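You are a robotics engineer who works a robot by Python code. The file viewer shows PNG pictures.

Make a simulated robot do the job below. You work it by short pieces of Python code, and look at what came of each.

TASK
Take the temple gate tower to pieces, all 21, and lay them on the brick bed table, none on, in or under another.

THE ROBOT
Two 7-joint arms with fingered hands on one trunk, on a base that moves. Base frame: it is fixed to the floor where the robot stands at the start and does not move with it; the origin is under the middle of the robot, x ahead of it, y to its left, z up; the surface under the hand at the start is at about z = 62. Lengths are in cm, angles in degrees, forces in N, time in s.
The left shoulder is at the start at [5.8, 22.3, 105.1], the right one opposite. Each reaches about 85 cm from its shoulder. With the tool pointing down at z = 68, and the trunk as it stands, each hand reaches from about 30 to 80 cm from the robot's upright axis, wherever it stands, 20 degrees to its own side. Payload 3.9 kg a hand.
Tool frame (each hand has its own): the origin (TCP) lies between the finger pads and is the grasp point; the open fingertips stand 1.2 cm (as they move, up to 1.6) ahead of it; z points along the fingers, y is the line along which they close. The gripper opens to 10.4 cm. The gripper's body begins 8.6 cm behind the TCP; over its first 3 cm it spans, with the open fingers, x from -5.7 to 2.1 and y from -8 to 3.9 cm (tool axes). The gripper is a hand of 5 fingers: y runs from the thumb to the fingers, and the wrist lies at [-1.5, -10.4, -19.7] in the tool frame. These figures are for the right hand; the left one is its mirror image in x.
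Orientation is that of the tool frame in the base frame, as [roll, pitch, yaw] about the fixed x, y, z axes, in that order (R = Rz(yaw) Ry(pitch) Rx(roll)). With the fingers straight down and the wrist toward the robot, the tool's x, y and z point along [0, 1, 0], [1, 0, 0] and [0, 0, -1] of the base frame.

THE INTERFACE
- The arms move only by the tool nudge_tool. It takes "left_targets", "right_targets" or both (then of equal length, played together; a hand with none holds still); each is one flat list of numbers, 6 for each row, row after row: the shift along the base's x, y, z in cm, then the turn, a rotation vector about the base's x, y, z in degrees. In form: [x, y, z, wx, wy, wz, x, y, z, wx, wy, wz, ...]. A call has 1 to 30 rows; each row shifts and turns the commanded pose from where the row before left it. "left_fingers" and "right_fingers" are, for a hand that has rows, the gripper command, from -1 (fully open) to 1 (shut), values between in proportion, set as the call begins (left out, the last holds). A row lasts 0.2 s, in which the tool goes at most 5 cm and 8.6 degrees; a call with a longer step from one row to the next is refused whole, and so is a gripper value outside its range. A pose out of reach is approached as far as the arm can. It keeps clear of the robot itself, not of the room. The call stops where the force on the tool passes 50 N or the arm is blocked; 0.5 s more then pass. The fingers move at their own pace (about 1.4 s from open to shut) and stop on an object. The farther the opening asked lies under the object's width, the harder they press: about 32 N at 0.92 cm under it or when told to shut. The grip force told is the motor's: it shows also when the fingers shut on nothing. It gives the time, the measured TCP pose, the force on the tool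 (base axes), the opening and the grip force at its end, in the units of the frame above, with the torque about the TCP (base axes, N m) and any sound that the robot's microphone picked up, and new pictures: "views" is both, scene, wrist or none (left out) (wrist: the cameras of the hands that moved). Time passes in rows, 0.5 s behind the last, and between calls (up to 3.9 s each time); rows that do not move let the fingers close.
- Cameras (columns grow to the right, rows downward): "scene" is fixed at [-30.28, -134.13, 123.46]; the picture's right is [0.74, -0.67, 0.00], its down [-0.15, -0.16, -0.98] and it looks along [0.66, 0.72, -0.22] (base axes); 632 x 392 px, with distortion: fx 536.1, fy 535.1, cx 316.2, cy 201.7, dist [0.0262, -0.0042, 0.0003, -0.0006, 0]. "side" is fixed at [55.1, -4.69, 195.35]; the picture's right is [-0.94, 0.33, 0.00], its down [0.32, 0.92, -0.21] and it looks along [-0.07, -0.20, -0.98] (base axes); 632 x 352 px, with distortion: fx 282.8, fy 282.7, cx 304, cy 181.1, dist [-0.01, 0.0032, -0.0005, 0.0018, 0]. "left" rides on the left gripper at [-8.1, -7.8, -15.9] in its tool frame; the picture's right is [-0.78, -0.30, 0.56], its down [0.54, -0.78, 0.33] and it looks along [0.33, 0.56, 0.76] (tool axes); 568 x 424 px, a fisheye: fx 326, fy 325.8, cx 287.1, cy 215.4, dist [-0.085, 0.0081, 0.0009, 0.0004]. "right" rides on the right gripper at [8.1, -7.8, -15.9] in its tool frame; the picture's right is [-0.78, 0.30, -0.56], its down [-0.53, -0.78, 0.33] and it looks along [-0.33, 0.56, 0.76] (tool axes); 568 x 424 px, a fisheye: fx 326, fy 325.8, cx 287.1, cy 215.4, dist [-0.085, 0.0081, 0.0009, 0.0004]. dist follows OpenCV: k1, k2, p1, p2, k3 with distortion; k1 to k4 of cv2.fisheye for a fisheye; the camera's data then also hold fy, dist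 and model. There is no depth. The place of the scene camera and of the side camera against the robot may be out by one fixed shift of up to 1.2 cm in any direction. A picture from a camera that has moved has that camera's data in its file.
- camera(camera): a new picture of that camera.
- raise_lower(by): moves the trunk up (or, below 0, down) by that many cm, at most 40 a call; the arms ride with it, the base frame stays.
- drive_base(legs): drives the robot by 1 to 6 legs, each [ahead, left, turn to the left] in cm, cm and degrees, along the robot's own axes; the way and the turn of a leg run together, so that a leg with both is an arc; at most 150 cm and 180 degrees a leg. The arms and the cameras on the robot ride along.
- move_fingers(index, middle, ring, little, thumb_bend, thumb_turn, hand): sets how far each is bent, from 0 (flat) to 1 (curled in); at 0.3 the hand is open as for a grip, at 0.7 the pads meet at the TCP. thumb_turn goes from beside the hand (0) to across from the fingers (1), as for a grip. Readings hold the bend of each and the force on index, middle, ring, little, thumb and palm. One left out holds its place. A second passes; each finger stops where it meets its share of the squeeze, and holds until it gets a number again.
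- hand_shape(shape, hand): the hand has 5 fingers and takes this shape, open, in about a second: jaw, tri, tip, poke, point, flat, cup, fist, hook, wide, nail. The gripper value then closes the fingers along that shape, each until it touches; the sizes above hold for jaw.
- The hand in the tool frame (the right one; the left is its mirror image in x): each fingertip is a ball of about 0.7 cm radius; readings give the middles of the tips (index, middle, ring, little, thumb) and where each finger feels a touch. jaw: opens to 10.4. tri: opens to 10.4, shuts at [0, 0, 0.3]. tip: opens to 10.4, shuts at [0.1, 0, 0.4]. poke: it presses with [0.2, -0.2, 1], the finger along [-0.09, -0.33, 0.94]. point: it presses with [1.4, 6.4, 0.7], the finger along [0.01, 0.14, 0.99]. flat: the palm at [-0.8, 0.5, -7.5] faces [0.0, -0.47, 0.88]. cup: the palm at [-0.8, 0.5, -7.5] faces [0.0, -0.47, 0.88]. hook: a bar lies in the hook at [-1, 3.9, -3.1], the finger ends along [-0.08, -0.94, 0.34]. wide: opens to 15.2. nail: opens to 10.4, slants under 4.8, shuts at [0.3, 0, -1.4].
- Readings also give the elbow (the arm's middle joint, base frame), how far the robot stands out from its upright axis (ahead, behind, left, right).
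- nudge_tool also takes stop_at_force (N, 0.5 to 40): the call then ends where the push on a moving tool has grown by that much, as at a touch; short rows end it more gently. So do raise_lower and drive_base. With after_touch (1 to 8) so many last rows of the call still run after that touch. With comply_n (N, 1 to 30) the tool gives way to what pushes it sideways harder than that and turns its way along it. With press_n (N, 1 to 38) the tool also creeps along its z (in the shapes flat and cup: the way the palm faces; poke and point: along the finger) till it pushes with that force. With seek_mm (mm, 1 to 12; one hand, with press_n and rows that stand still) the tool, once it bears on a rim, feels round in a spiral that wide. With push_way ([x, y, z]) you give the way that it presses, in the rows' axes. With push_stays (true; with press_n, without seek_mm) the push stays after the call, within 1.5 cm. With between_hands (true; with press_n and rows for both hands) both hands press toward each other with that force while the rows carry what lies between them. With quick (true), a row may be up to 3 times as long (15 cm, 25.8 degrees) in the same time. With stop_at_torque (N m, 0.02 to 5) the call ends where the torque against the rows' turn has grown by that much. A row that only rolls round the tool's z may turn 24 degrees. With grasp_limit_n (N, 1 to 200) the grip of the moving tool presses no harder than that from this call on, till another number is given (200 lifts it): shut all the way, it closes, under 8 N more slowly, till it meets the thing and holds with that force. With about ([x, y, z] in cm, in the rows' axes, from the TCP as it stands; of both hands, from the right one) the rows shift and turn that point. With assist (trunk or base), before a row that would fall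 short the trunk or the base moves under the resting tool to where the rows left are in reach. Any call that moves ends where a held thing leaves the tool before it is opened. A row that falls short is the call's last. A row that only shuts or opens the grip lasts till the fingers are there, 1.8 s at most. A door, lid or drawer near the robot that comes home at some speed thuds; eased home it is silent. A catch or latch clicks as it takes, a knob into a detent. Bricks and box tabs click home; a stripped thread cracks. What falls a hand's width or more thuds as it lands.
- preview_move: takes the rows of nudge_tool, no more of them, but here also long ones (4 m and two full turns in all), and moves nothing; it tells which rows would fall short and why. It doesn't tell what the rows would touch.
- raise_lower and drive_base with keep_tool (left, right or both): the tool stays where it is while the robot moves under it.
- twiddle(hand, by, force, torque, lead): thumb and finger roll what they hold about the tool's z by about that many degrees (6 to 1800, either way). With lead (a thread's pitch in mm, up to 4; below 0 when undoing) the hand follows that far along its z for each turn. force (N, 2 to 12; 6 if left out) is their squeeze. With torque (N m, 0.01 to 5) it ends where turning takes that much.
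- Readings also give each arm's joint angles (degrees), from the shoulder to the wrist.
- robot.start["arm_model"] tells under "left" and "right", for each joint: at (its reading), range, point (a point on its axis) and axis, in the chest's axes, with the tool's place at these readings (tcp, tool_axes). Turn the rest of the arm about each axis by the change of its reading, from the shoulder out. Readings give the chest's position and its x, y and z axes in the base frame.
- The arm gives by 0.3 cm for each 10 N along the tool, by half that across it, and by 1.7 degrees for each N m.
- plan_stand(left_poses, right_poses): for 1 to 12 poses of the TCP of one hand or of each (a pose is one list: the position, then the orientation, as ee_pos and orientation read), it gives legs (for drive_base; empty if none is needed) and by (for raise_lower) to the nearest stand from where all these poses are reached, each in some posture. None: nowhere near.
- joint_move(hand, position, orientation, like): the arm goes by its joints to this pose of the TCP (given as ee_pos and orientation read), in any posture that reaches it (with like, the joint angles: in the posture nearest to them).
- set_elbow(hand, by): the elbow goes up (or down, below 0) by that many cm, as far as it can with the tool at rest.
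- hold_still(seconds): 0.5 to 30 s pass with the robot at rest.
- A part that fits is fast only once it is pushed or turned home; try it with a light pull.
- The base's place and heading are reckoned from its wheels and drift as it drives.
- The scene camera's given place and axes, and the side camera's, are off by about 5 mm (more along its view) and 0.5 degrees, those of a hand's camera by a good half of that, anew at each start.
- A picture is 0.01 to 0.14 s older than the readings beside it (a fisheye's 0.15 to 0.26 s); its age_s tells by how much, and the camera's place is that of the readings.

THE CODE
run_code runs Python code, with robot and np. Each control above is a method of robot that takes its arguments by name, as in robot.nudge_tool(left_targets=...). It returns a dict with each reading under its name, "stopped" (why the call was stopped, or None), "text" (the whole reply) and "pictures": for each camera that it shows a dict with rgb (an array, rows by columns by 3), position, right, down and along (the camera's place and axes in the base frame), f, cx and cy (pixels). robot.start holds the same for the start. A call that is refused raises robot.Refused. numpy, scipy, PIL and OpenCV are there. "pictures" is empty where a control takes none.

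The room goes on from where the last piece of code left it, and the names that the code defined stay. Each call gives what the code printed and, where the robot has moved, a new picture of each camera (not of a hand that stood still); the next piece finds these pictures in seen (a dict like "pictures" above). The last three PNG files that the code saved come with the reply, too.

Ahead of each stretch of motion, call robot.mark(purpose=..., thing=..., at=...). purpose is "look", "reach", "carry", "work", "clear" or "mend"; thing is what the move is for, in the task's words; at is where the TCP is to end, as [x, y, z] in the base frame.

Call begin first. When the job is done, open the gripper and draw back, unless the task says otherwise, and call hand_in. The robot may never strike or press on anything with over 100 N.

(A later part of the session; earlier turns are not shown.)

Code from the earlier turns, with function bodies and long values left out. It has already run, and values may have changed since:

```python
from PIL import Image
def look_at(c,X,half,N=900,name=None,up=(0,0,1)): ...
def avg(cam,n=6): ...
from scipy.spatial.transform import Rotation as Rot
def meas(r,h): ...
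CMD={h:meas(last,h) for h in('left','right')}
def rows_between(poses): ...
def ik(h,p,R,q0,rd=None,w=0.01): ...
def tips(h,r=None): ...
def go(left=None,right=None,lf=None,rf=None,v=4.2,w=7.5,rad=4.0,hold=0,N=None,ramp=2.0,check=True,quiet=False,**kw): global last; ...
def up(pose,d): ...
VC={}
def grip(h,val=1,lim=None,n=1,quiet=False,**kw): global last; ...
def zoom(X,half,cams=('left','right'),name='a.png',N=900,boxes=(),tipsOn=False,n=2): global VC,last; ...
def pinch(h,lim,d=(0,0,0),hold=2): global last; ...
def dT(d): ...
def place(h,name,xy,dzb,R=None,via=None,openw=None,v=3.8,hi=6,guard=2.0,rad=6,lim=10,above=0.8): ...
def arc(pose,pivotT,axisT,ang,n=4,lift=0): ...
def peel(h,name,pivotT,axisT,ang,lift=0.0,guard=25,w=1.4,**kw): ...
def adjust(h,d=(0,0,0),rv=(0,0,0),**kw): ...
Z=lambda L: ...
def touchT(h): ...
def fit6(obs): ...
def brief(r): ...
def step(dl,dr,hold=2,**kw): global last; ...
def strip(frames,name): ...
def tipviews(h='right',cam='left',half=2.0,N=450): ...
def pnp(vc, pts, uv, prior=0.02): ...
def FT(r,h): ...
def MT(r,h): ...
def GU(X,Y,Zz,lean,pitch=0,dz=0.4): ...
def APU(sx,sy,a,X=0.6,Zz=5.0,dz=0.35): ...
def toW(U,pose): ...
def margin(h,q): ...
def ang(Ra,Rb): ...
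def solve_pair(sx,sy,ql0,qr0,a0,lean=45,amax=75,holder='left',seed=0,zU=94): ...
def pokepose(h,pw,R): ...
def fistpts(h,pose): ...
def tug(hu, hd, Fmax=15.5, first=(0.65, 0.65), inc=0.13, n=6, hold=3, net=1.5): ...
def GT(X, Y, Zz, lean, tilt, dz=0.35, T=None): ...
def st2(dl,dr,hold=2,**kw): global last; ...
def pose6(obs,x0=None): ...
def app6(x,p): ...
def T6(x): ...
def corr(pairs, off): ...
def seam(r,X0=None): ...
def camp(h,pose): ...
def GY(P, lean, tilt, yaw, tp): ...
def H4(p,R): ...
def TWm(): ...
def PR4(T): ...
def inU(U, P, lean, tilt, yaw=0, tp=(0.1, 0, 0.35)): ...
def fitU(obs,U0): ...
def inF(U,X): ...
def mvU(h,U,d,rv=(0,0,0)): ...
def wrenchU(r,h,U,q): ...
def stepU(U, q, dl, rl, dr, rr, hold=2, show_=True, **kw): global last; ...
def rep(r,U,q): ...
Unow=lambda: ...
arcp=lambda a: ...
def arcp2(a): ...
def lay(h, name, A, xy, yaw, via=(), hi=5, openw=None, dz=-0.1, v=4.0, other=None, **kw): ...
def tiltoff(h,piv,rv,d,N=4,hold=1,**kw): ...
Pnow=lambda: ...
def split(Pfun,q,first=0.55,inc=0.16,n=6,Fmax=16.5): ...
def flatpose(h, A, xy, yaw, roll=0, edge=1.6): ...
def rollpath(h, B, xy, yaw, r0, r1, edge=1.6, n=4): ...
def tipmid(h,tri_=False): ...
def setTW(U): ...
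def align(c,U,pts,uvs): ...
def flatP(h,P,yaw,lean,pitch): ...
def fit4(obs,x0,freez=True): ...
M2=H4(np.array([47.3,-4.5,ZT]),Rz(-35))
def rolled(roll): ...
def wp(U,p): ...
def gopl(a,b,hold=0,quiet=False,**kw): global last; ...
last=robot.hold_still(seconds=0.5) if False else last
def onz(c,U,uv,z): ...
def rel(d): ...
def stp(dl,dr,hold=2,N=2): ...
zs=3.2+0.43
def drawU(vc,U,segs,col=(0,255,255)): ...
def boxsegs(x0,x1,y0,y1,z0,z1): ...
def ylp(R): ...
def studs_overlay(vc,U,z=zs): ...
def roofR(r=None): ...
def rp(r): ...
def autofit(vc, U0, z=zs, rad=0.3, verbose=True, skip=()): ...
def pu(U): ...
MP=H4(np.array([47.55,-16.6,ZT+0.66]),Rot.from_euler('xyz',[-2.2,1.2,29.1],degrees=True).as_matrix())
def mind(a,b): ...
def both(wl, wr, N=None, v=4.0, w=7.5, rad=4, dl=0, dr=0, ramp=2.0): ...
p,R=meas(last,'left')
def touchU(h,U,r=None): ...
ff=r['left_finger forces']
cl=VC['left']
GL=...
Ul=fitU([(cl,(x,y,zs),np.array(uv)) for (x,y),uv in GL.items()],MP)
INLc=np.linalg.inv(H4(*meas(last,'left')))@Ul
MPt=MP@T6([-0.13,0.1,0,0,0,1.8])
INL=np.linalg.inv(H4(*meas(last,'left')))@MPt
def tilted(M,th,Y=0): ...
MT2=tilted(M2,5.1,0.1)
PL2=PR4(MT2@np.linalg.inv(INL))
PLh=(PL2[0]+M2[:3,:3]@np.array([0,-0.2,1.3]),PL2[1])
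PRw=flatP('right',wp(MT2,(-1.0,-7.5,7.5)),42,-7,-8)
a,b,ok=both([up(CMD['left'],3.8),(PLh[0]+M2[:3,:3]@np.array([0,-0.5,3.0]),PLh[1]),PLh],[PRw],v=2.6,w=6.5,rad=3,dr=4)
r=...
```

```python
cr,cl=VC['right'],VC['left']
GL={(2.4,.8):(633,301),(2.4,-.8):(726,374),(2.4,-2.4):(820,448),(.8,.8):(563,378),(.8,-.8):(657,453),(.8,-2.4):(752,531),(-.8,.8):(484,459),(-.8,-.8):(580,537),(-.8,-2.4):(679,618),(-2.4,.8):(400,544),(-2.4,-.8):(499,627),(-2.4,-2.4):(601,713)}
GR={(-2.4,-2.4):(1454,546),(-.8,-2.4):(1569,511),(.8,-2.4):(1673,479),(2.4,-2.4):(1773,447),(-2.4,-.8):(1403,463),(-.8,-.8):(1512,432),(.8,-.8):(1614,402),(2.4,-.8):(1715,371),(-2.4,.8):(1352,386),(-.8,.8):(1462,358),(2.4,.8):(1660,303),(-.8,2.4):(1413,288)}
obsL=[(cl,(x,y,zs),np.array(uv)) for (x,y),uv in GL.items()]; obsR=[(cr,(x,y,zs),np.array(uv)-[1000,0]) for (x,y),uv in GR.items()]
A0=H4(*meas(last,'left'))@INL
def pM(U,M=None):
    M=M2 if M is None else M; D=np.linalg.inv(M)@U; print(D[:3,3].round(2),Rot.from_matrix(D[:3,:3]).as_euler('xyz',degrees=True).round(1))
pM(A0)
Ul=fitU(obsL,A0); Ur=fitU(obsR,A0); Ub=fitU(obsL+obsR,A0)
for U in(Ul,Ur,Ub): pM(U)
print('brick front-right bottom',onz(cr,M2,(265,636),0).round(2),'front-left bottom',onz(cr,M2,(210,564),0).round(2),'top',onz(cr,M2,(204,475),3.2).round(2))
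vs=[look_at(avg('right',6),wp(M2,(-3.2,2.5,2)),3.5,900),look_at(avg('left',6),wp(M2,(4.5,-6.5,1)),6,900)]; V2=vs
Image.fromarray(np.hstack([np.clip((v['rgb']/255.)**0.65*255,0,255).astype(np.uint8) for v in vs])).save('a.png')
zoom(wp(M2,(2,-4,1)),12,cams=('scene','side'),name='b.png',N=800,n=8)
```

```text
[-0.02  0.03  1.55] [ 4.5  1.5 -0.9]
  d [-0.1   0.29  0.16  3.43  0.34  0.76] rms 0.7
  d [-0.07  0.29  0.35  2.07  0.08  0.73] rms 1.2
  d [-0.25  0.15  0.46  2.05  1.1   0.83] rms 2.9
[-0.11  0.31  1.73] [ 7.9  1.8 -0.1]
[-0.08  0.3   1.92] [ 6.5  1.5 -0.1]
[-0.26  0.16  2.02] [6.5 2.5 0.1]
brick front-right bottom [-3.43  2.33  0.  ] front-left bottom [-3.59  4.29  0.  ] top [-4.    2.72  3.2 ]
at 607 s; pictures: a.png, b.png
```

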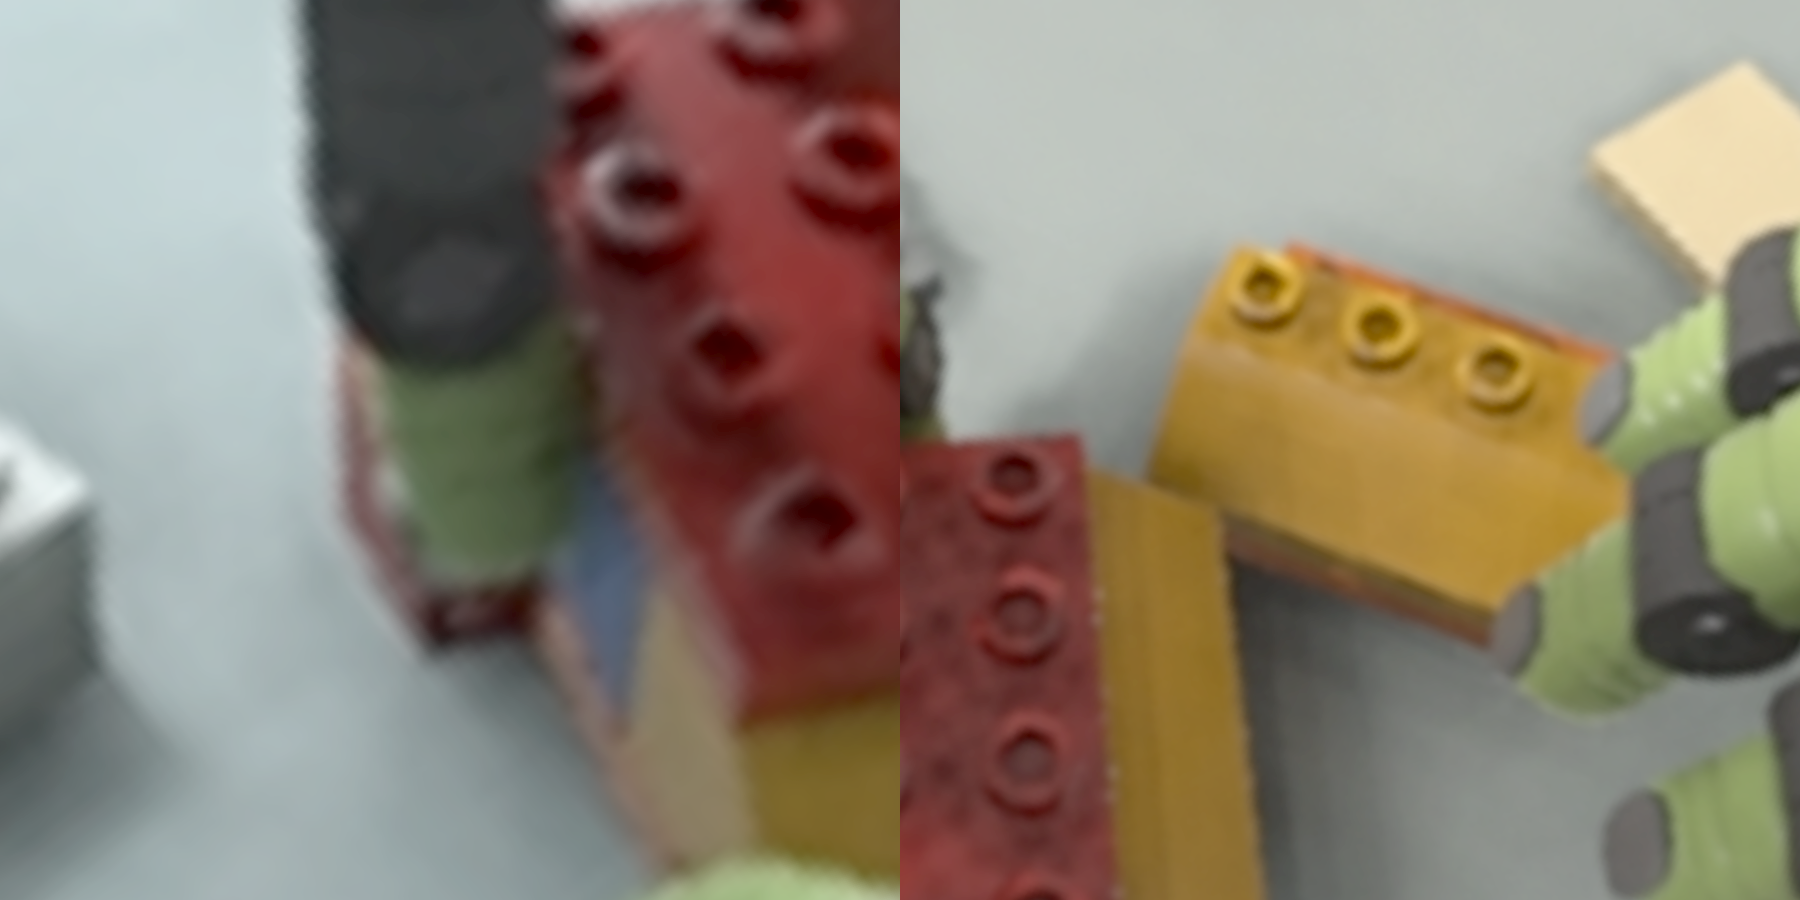

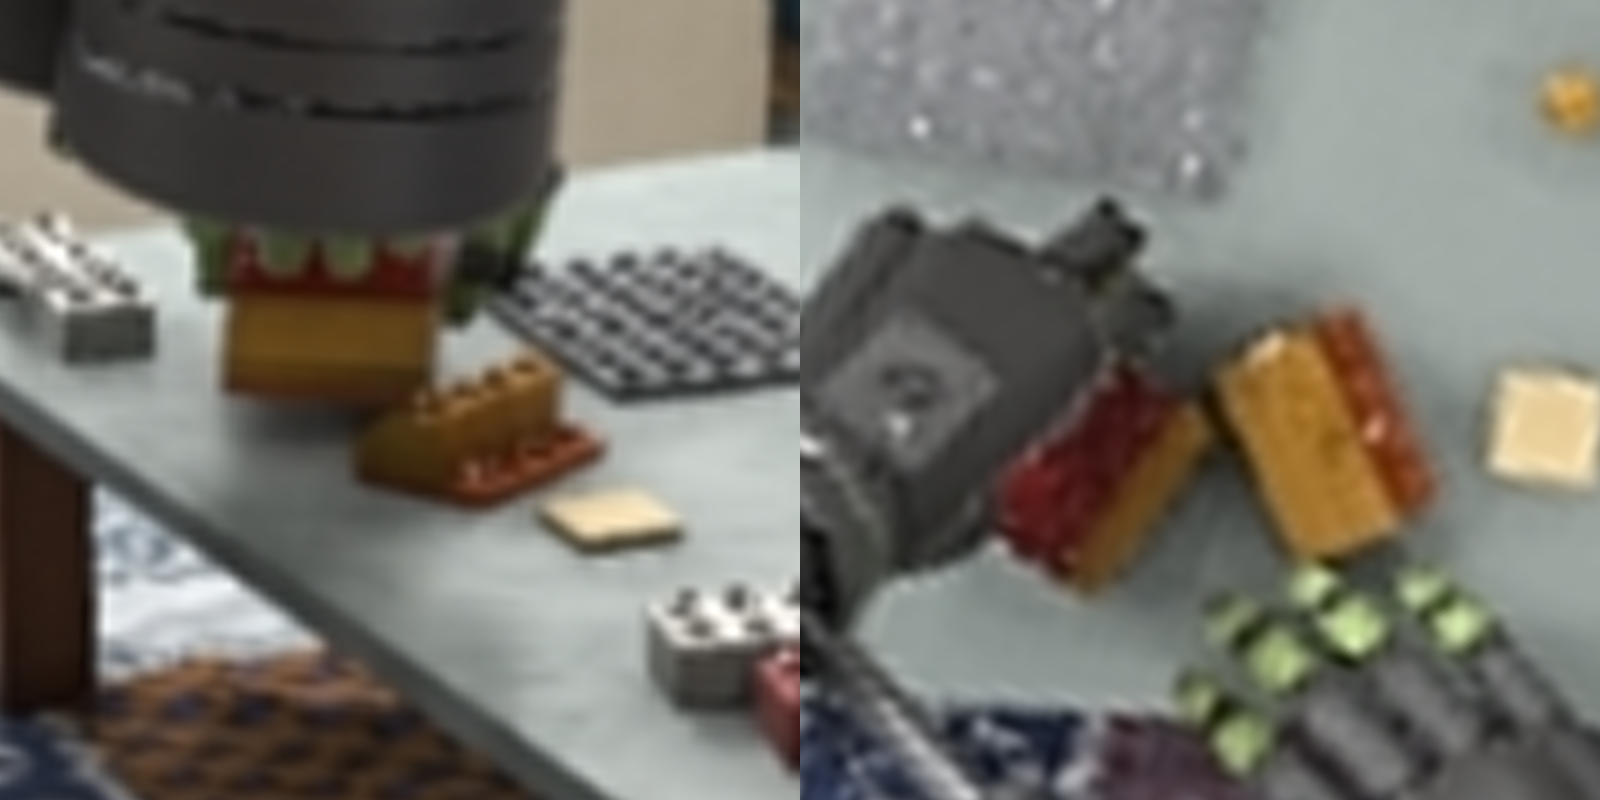

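```python
Anow=M2@H4(np.array([-0.15,0.25,1.88]),Rot.from_euler('xyz',[6.6,1.8,0],degrees=True).as_matrix())
INL=np.linalg.inv(H4(*meas(last,'left')))@Anow
MT2=tilted(M2@T6([-0.27,0,0,0,0,0]),5.25,0.25)
D=MT2@np.linalg.inv(Anow)
PL2=PR4(D@H4(*CMD['left']))
eR=meas(last,'right')[0]-CMD['right'][0]
PRh=flatP('right',wp(MT2,(-0.05,-1.75,5.15))-eR,42,-7,-8)
a,b,ok=both([up(PL2,0.05)],[(PRh[0]+M2[:3,:3]@np.array([0,-1.5,1.2]),PRh[1]),PRh],N=6,v=1.6,rad=1.5,dr=2)
if ok and mind(a,b)>8.5:
    robot.mark(purpose='work',thing='red plate of the roof: pry it off over the red brick',at=[float(x) for x in PL2[0]])
    r=gopl(a,b,hold=2,quiet=True)
def rq(r):
    Fl,Ml=wrenchU(r,'left',M2,(0,0,0)); Fr,Mr=wrenchU(r,'right',M2,(0,0,0)); V=Fl[2]+Fr[2]
    yN=(Ml[0]+Mr[0])/V if abs(V)>0.5 else 0
    print('t',r['t'],r.get('heard',''),r['stopped'] or '','| L',Fl.round(1),Ml.round(),[r['left_finger forces'][i] for i in(0,1,4)],'| R',Fr.round(1),Mr.round(),r['right_finger forces'][:4],'| N at x,y',round(-(Ml[1]+Mr[1])/V,2),round(yN,2),'Rbrick',round(-V*(yN+4.55)/6.9,1))
    print('    Rm',inF(MT2,tips('right',r))[1].round(2),r['right_fingertips'][1],'Ltips',inF(MT2,tips('left',r))[[0,1,4]].round(2).tolist()); return Fl,Ml,Fr,Mr
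rq(last)
zoom(wp(M2,(0,0,2.5)),6.5,cams=('left','right'),name='a.png',N=900,n=3,tipsOn=True)
Image.fromarray(np.hstack([studs_overlay(VC['left'],MT2),studs_overlay(VC['right'],MT2)])).save('a.png')
```

```text
rows 9 cam gap 12.3 every row is in reach
left fingertips at the last pose, as now bent (base frame): [[49.3, -7.4, 78.3], [50.4, -6.0, 78.1], [49.3, -1.3, 84.6], [49.9, -0.2, 84.8], [44.2, -2.2, 78.4]]
right fingertips at the last pose, as now bent (base frame): [[43.6, -4.8, 82.5], [45.8, -5.8, 81.6], [46.8, -8.0, 81
t 608.9   | L [-0.8 -0.2 -2.5] [ 4. -1.  0.] [18.8, 14.0, 31.7] | R [-0.2  0.2 -0. ] [-1.  3. -3.] [0.0, 0.0, 0.1, 0.1] | N at x,y 0.72 -1.33 Rbrick 1.2
    Rm [-0.23 -1.83  5.2 ] [-1.08, 10.58, -1.89] Ltips [[3.53, -1.28, 1.77], [3.67, 0.45, 1.29], [-3.69, 0.05, 1.71]]
at 609 s; pictures: scene, right, left, side, a.png
```

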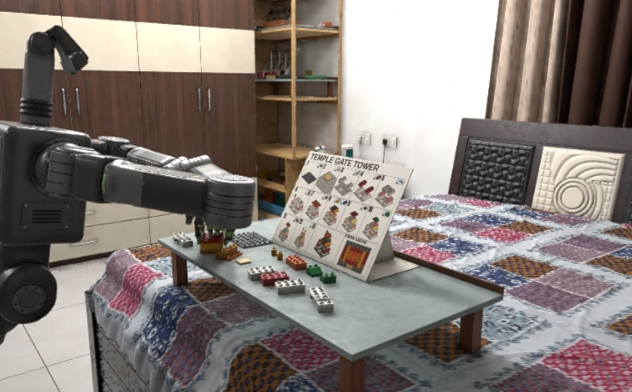

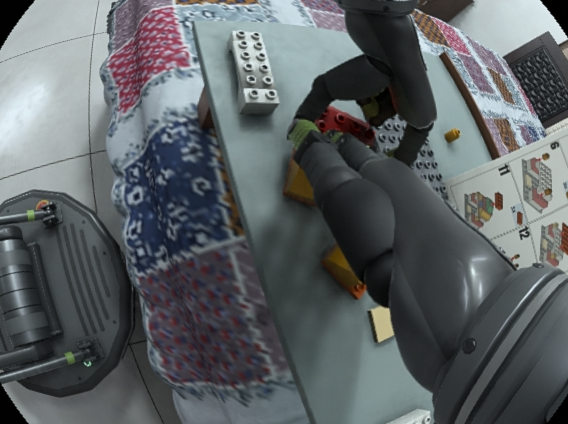

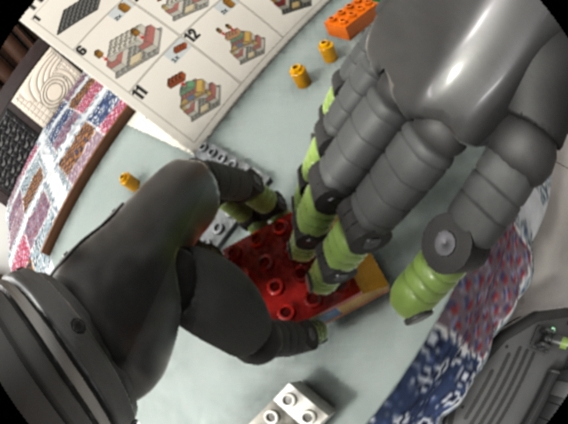

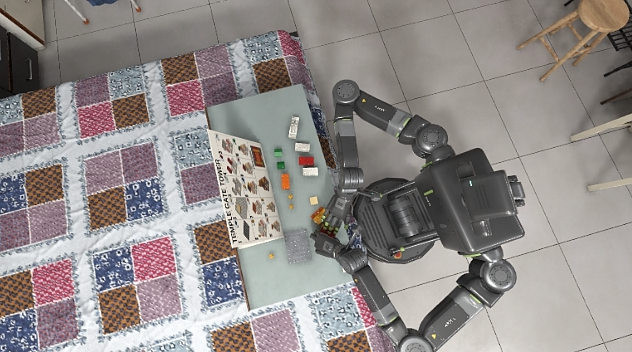

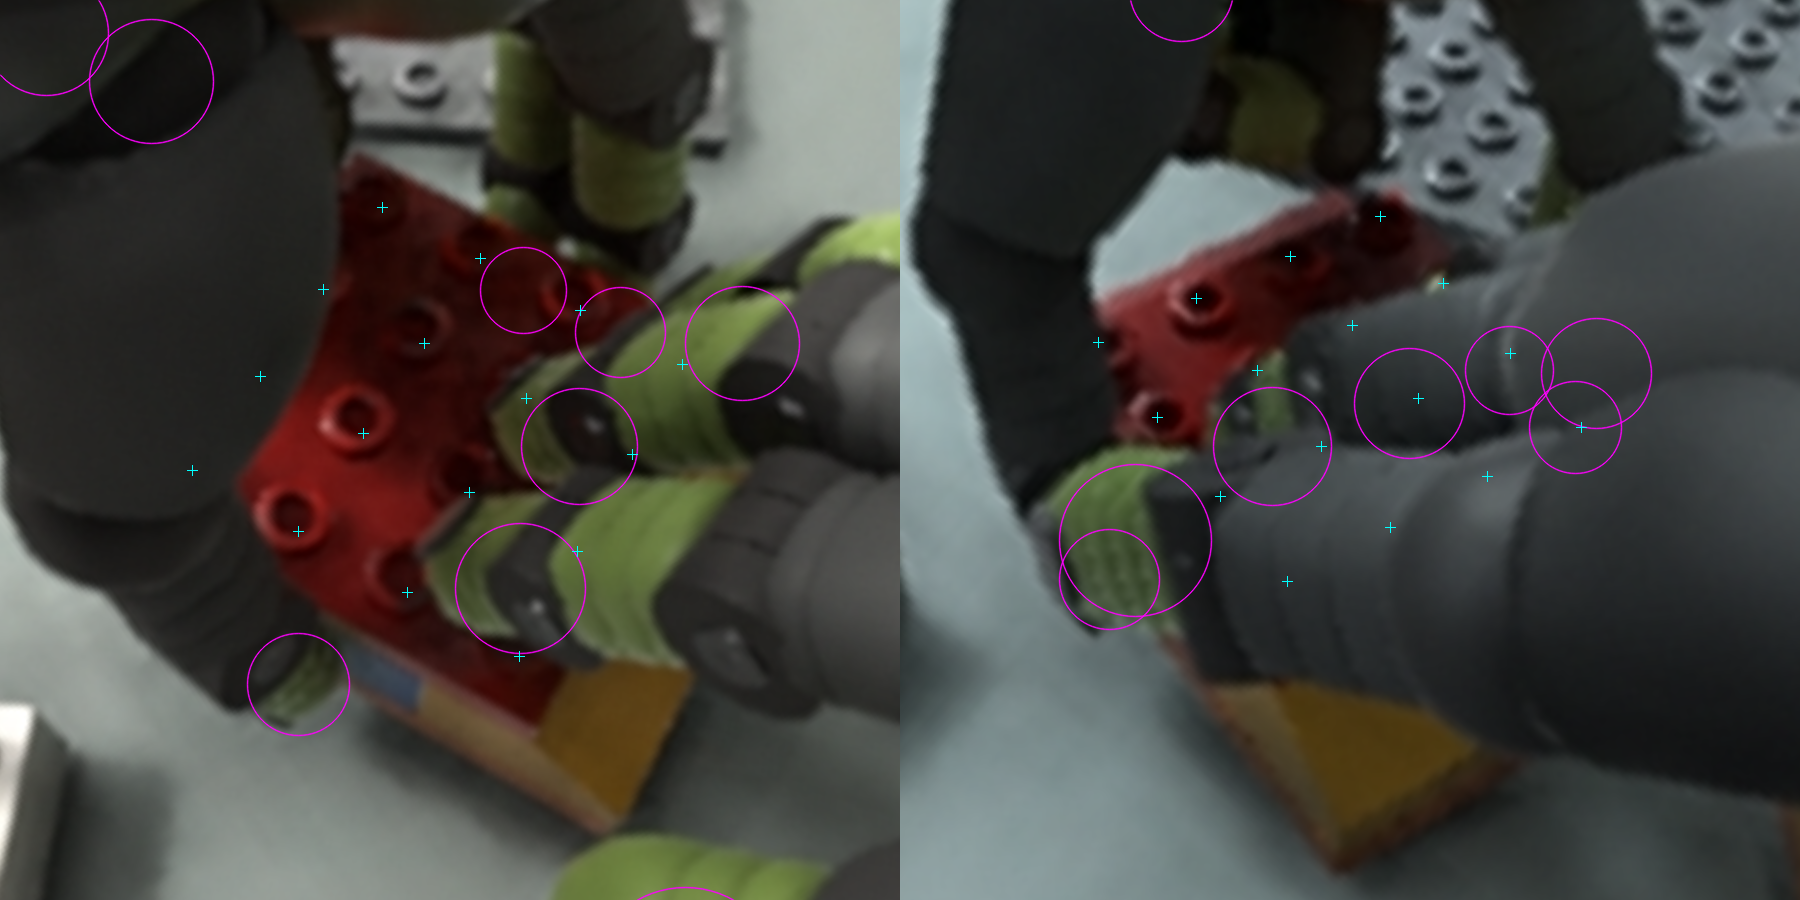

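```python
def sq(dl,dr,hold=2,N=2,M=None):
    M=M2 if M is None else M
    return go(left=[(CMD['left'][0]+M[:3,:3]@np.array(dl,float),CMD['left'][1])],right=[(CMD['right'][0]+M[:3,:3]@np.array(dr,float),CMD['right'][1])],N=N,hold=hold,quiet=True,check=False)
r=sq((0.03,0,-0.12),(0.22,0.1,-1.6),N=5); Fl,Ml,Fr,Mr=rq(r); print(touchU('right',MT2))
zoom(wp(M2,(0,0,2.5)),6.5,cams=('left','right'),name='a.png',N=900,n=3,tipsOn=True)
Image.fromarray(np.hstack([studs_overlay(VC['left'],MT2),studs_overlay(VC['right'],MT2)])).save('a.png')
```

```text
t 610.7   | L [ 0.2  0.1 -4.7] [ 5. -1. -1.] [18.3, 13.6, 32.2] | R [ 0.4  3.2 -5.4] [-1.  2.  2.] [0.1, 5.9, 0.5, 0.0] | N at x,y 0.09 -0.41 Rbrick 6.1
    Rm [ 0.09 -1.47  4.11] [-1.15, 10.74, -2.01] Ltips [[3.54, -1.24, 1.74], [3.69, 0.49, 1.26], [-3.67, 0.11, 1.69]]
[None, [0.37, -1.0, 3.92], [2.07, -2.66, 3.86], None, None]
at 611 s; pictures: scene, right, side, a.png
```

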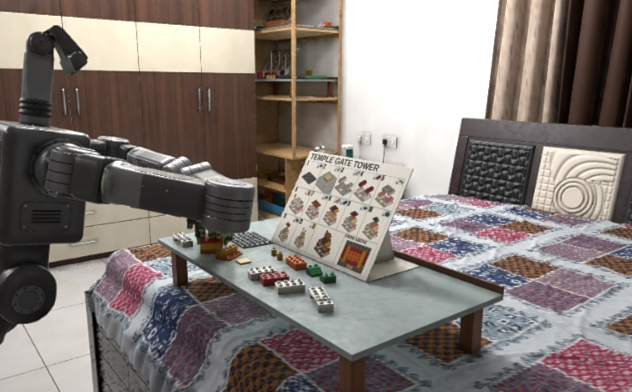

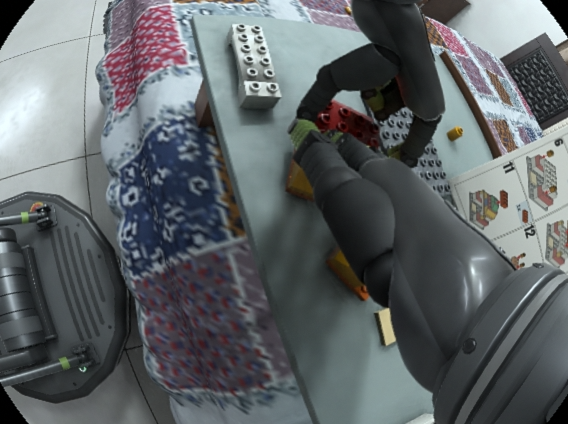

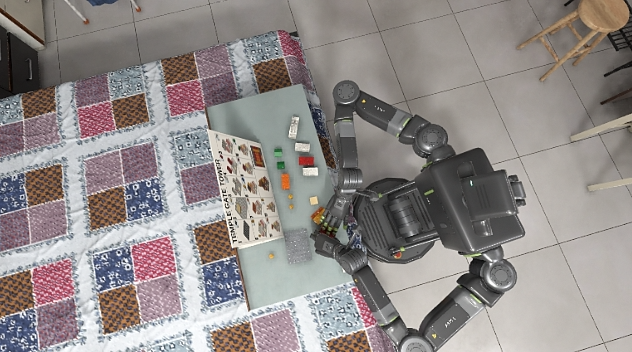

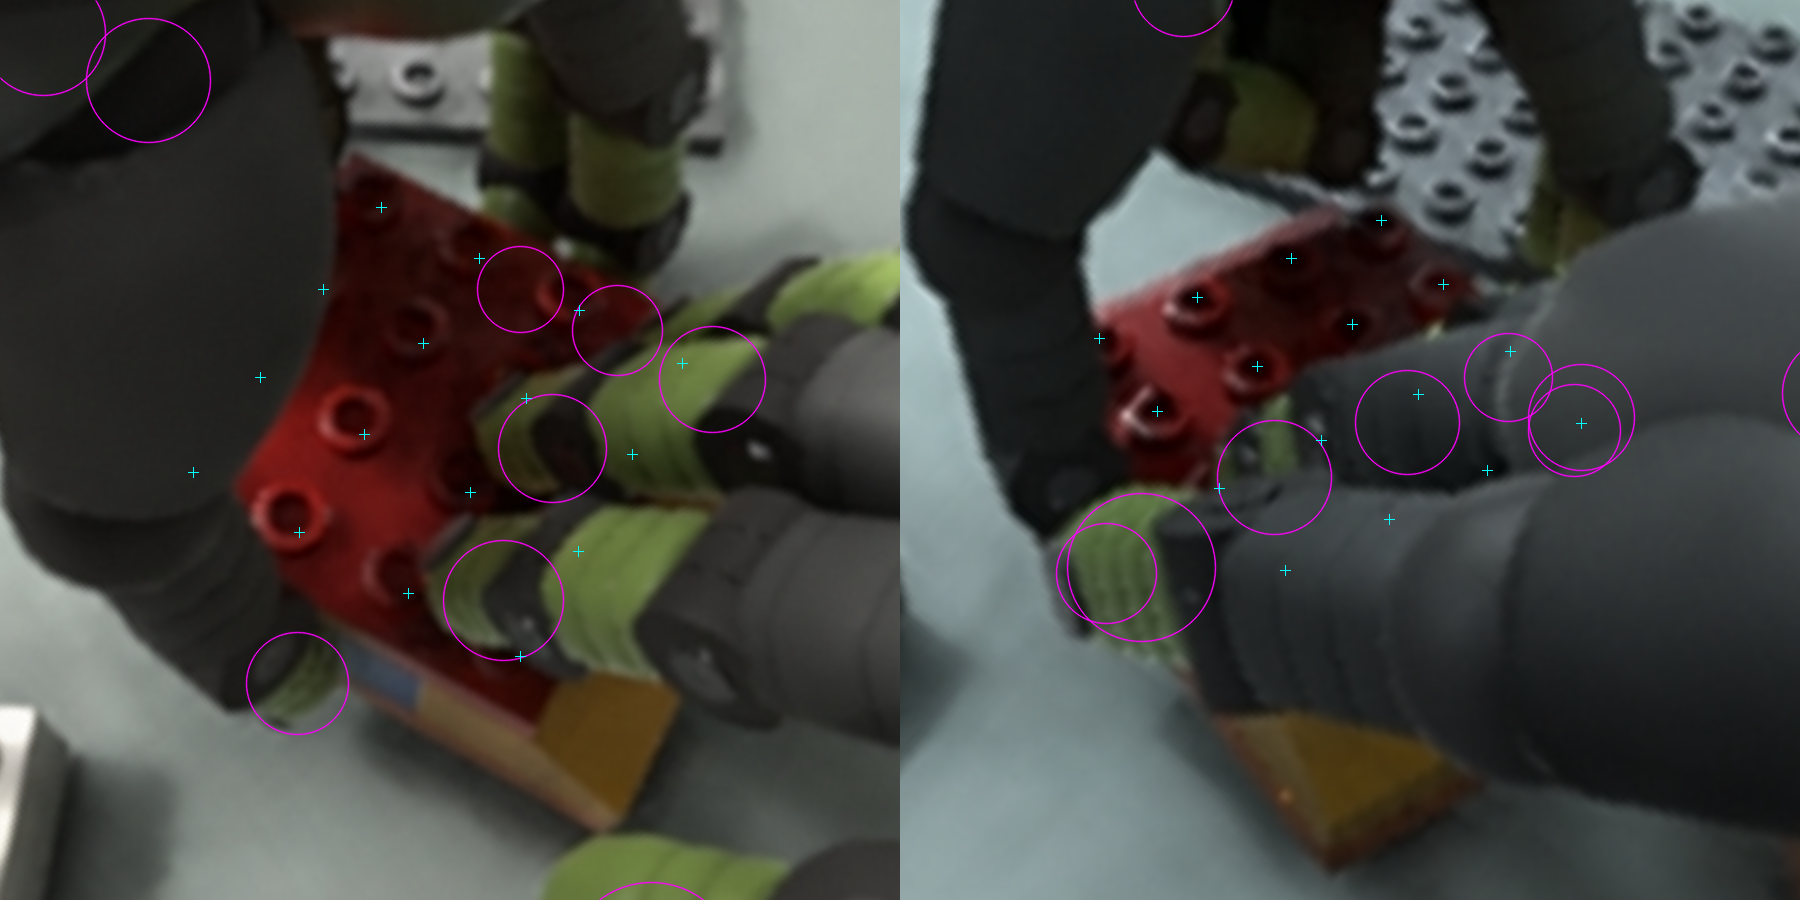

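```python
def rq2(r):
    Fl,Ml,Fr,Mr=rq(r); V=Fl[2]+Fr[2]; yN=(Ml[0]+Mr[0])/V; Rb=-V*(yN+4.55)/6.9
    hg=inF(M2,wp(MT2,(0,-3.2,2.56)))[0]; F_,Mh=wrenchU(r,'right',M2,hg)
    print('    hinge moment',round(Rb*(2.35-hg[1])+Mh[0],1),touchU('right',MT2)[:3]); return Fl,Ml,Fr,Mr
r=sq((0,0,-0.15),(-0.05,-0.35,-0.9),N=3); rq2(r)
if not r['stopped'] and not r.get('heard'):
    r=sq((0,0,-0.12),(-0.03,-0.15,-0.8),N=3); rq2(r)
zoom(wp(M2,(0,0,2.5)),6.5,cams=('left','right'),name='a.png',N=900,n=3,tipsOn=False)
Image.fromarray(np.hstack([studs_overlay(VC['left'],MT2),studs_overlay(VC['right'],MT2)])).save('a.png')
```

```text
t 612.2   | L [-0.5 -0.6 -5.5] [ 5. -6.  3.] [18.4, 14.2, 31.7] | R [  1.4   3.  -11.5] [-3. 24.  8.] [0.0, 8.1, 6.8, 0.0] | N at x,y 1.04 -0.14 Rbrick 10.9
    Rm [ 0.   -1.59  4.05] [-0.97, 10.8, -2.22] Ltips [[3.55, -1.24, 1.72], [3.61, 0.52, 1.27], [-3.66, 0.1, 1.66]]
    hinge moment 28.5 [None, [0.49, -1.05, 3.78], [2.27, -2.81, 3.77]]
t 613.8   | L [ 1.4 -1.5 -7.1] [ 2. -3.  0.] [17.4, 13.6, 32.3] | R [  0.6   4.  -16.5] [ 3. 15. 10.] [0.1, 13.5, 4.9, 0.0] | N at x,y 0.5 -0.22 Rbrick 14.8
    Rm [-0.01 -1.61  3.96] [-0.99, 10.86, -2.35] Ltips [[3.61, -1.26, 1.61], [3.62, 0.47, 1.28], [-3.65, 0.05, 1.67]]
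    hinge moment 43.2 [None, [0.57, -1.03, 3.74], [2.3, -2.81, 3.69]]
at 614 s; pictures: scene, right, side, a.png
```

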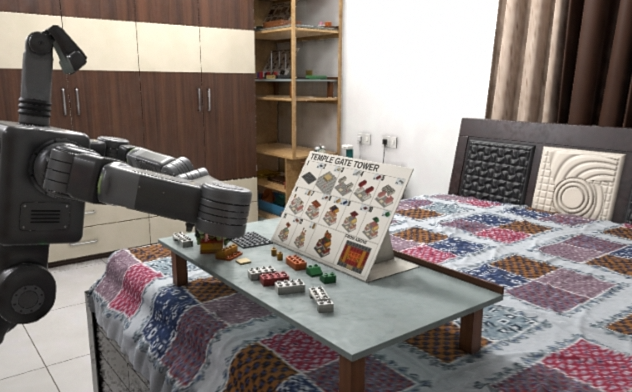

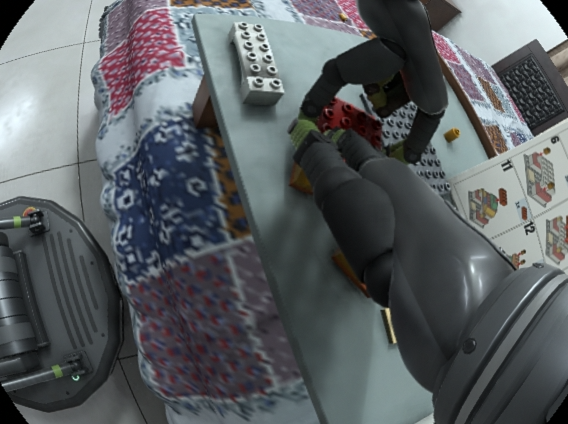

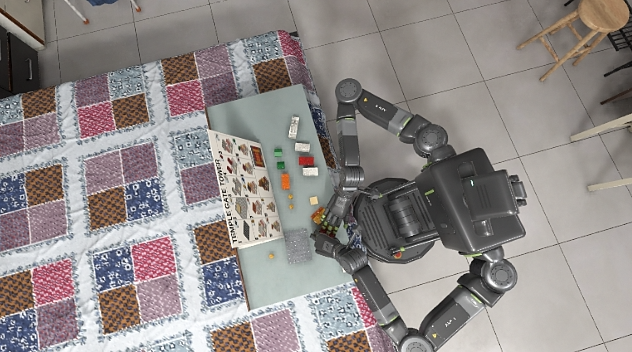

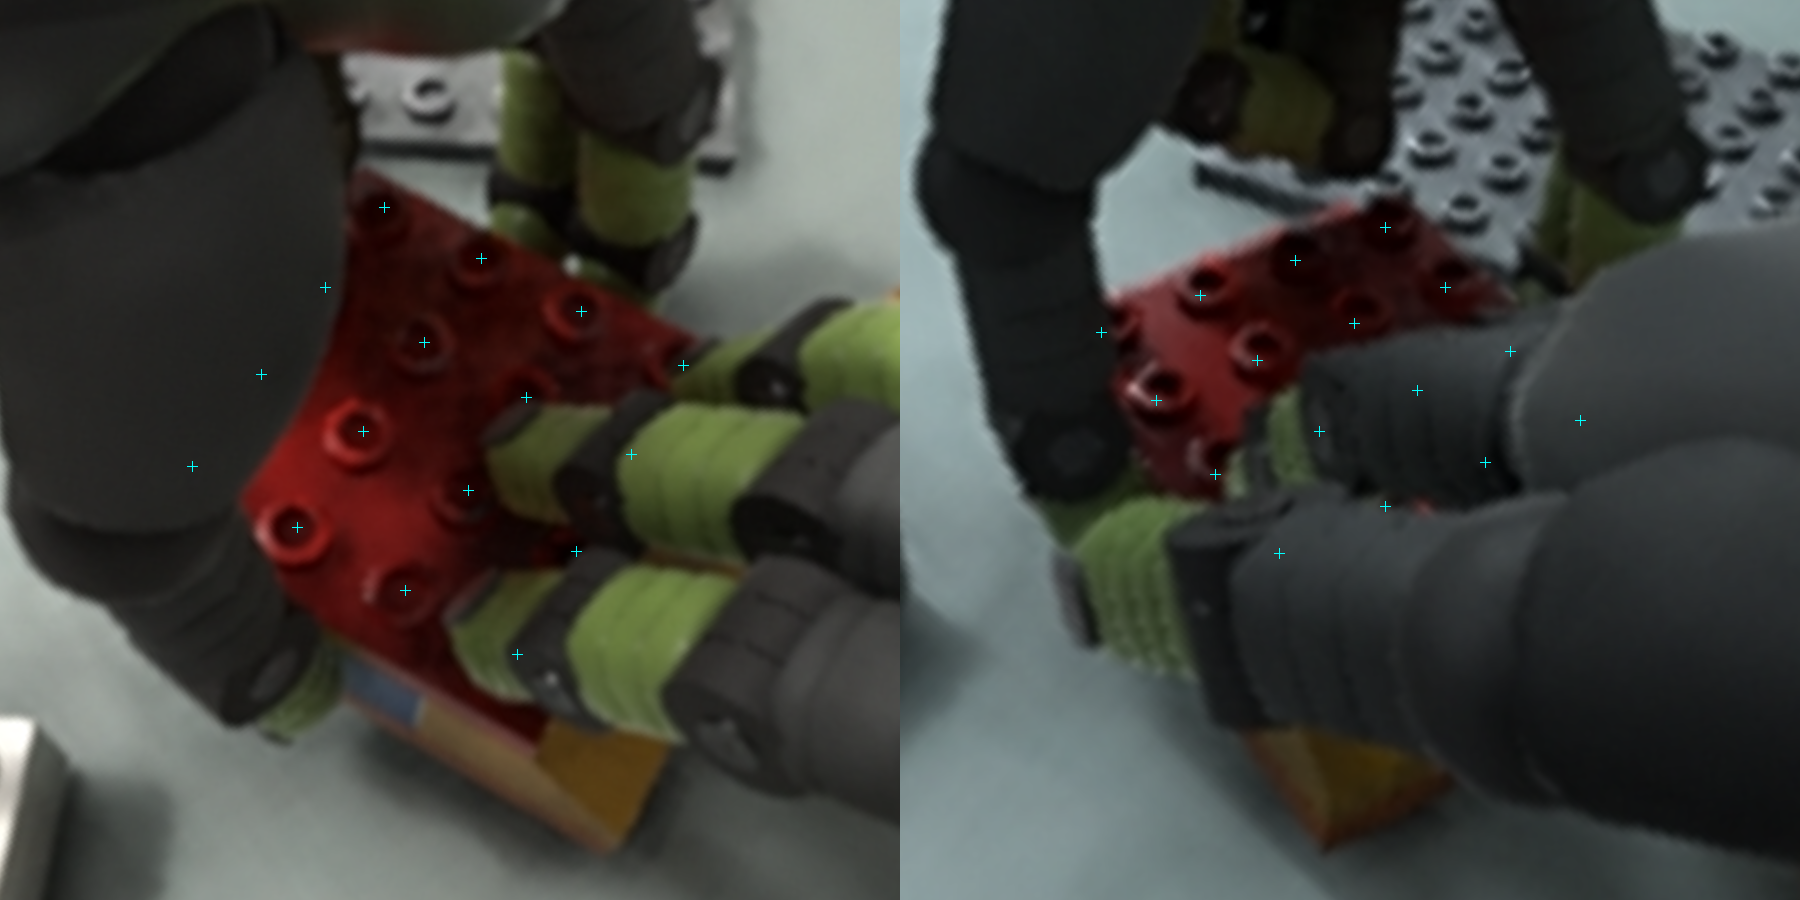

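```python
r=sq((-0.03,0.05,-0.3),(0,-0.08,-1.2),N=4); rq2(r)
if not r['stopped'] and not r.get('heard'):
    r=sq((0,0.05,-0.45),(0,0,-0.3),N=2,hold=1); rq2(r)
zoom(wp(M2,(0,0,2.5)),6.5,cams=('left','right'),name='a.png',N=900,n=3,tipsOn=False)
Image.fromarray(np.hstack([studs_overlay(VC['left'],MT2),studs_overlay(VC['right'],MT2)])).save('a.png')
```

```text
t 615.5   | L [ -1.   -1.4 -12.9] [  8. -15.  -1.] [18.2, 14.6, 31.7] | R [  0.6   5.6 -27.2] [28. 15. 13.] [0.7, 19.7, 9.2, 0.1] | N at x,y 0.01 -0.88 Rbrick 21.3
    Rm [-0.11 -1.57  3.93] [-0.99, 10.86, -2.35] Ltips [[3.53, -1.39, 1.97], [3.63, 0.21, 1.51], [-3.72, -0.09, 1.99]]
    hinge moment 74.2 [[-2.44, -2.23, 3.78], [0.47, -0.88, 3.71], [2.03, -2.8, 3.66]]
t 616.3   | L [ -2.   -0.4 -14.9] [  9. -14.  -6.] [19.0, 14.9, 31.7] | R [  3.    5.5 -28.7] [12. 27. 33.] [0.1, 23.8, 8.3, 0.0] | N at x,y 0.3 -0.5 Rbrick 25.6
    Rm [ 0.09 -1.44  3.87] [-1.08, 10.98, -2.3] Ltips [[3.57, -1.34, 1.6], [3.67, 0.25, 1.14], [-3.68, -0.05, 1.59]]
    hinge moment 77.4 [None, [0.6, -0.91, 3.59], [2.27, -2.61, 3.6]]
at 616 s; pictures: scene, right, side, a.png
```

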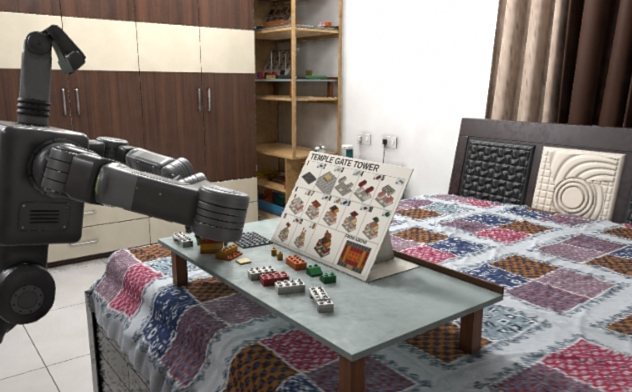

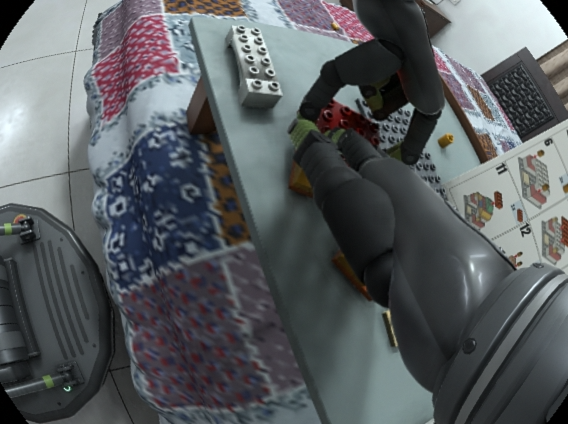

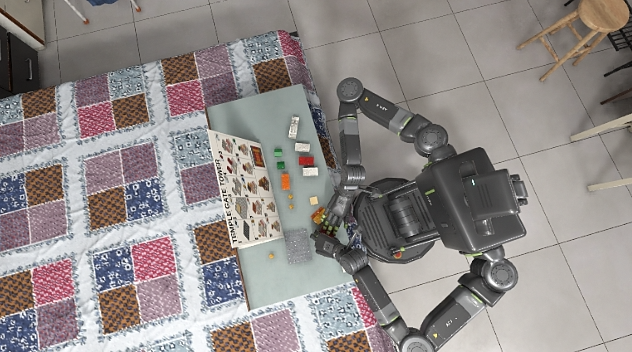

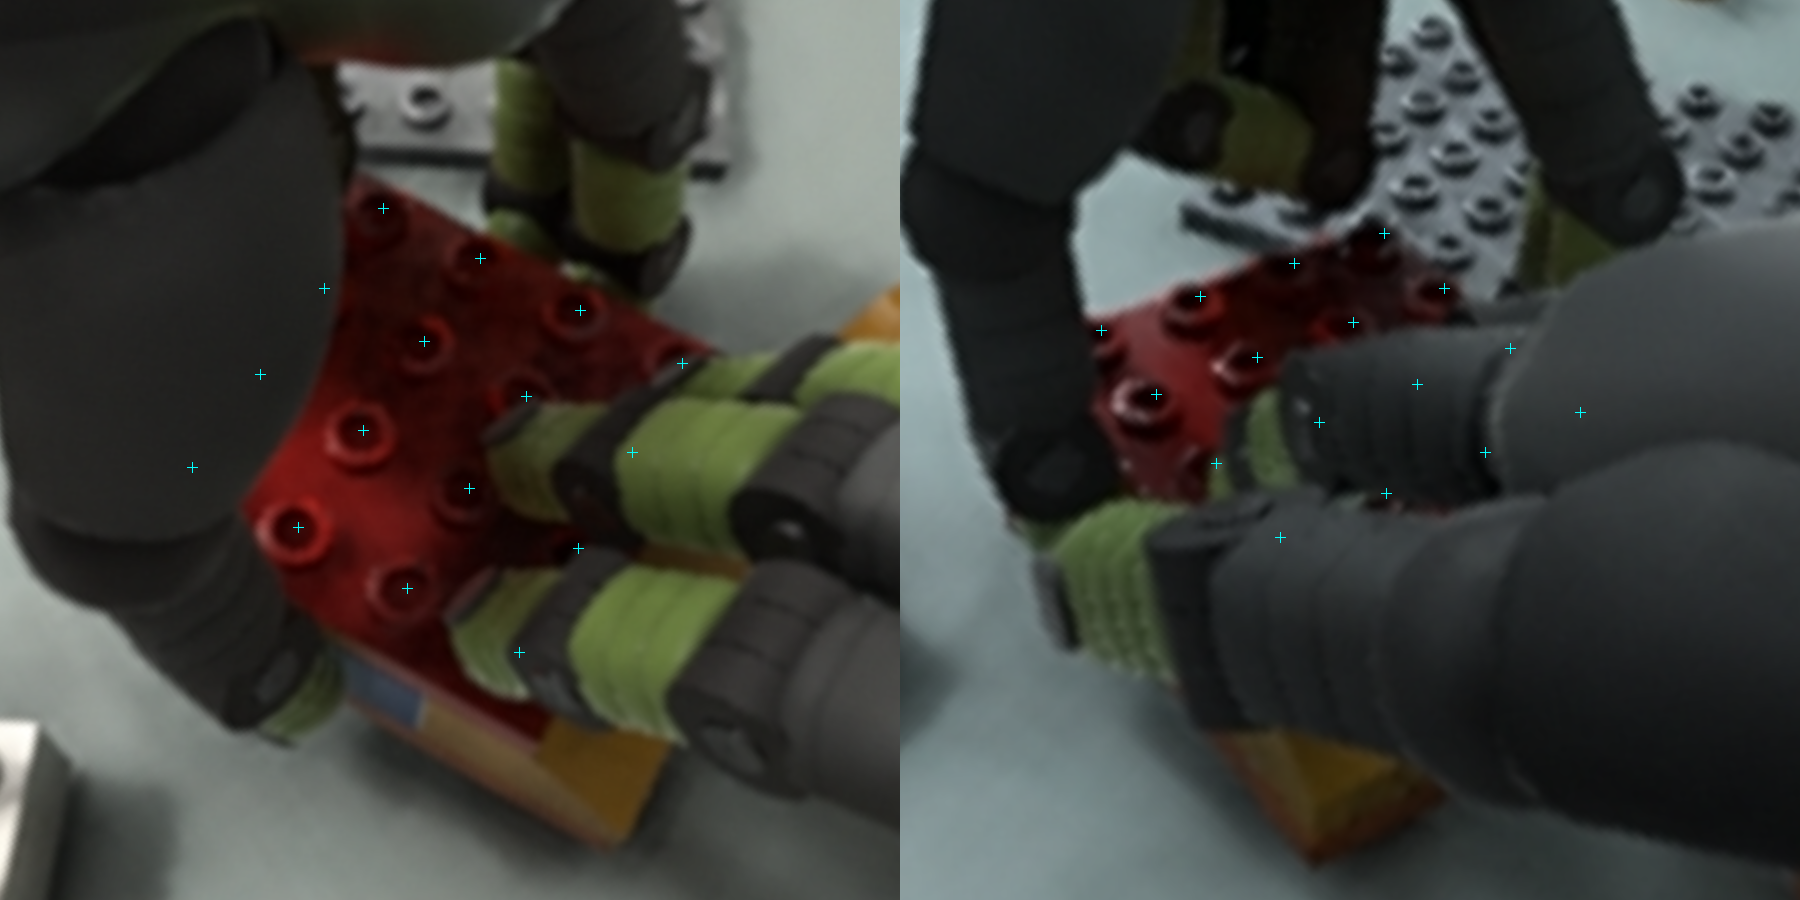

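```python
r=sq((0.05,0.05,-0.12),(-0.08,0.22,-0.8),N=3,hold=1); rq2(r)
zoom(wp(M2,(0,0,2.5)),6.5,cams=('left','right'),name='a.png',N=900,n=3,tipsOn=False)
Image.fromarray(np.hstack([studs_overlay(VC['left'],MT2),studs_overlay(VC['right'],MT2)])).save('a.png')
```

```text
t 617.6 pop, click  | L [  1.   -1.6 -13.5] [16. -4. -2.] [18.3, 13.4, 32.7] | R [  1.9  11.  -34.1] [-3. 22.  7.] [0.9, 31.6, 5.9, 0.0] | N at x,y 0.4 -0.28 Rbrick 29.5
    Rm [-0.   -1.58  3.73] [-1.17, 10.9, -2.37] Ltips [[3.46, -1.13, 1.4], [3.55, 0.46, 0.93], [-3.8, 0.12, 1.39]]
    hinge moment 81.2 [[-2.55, -2.14, 3.52], [0.4, -0.94, 3.58], [2.19, -2.63, 3.5]]
at 618 s; pictures: scene, right, side, a.png
```

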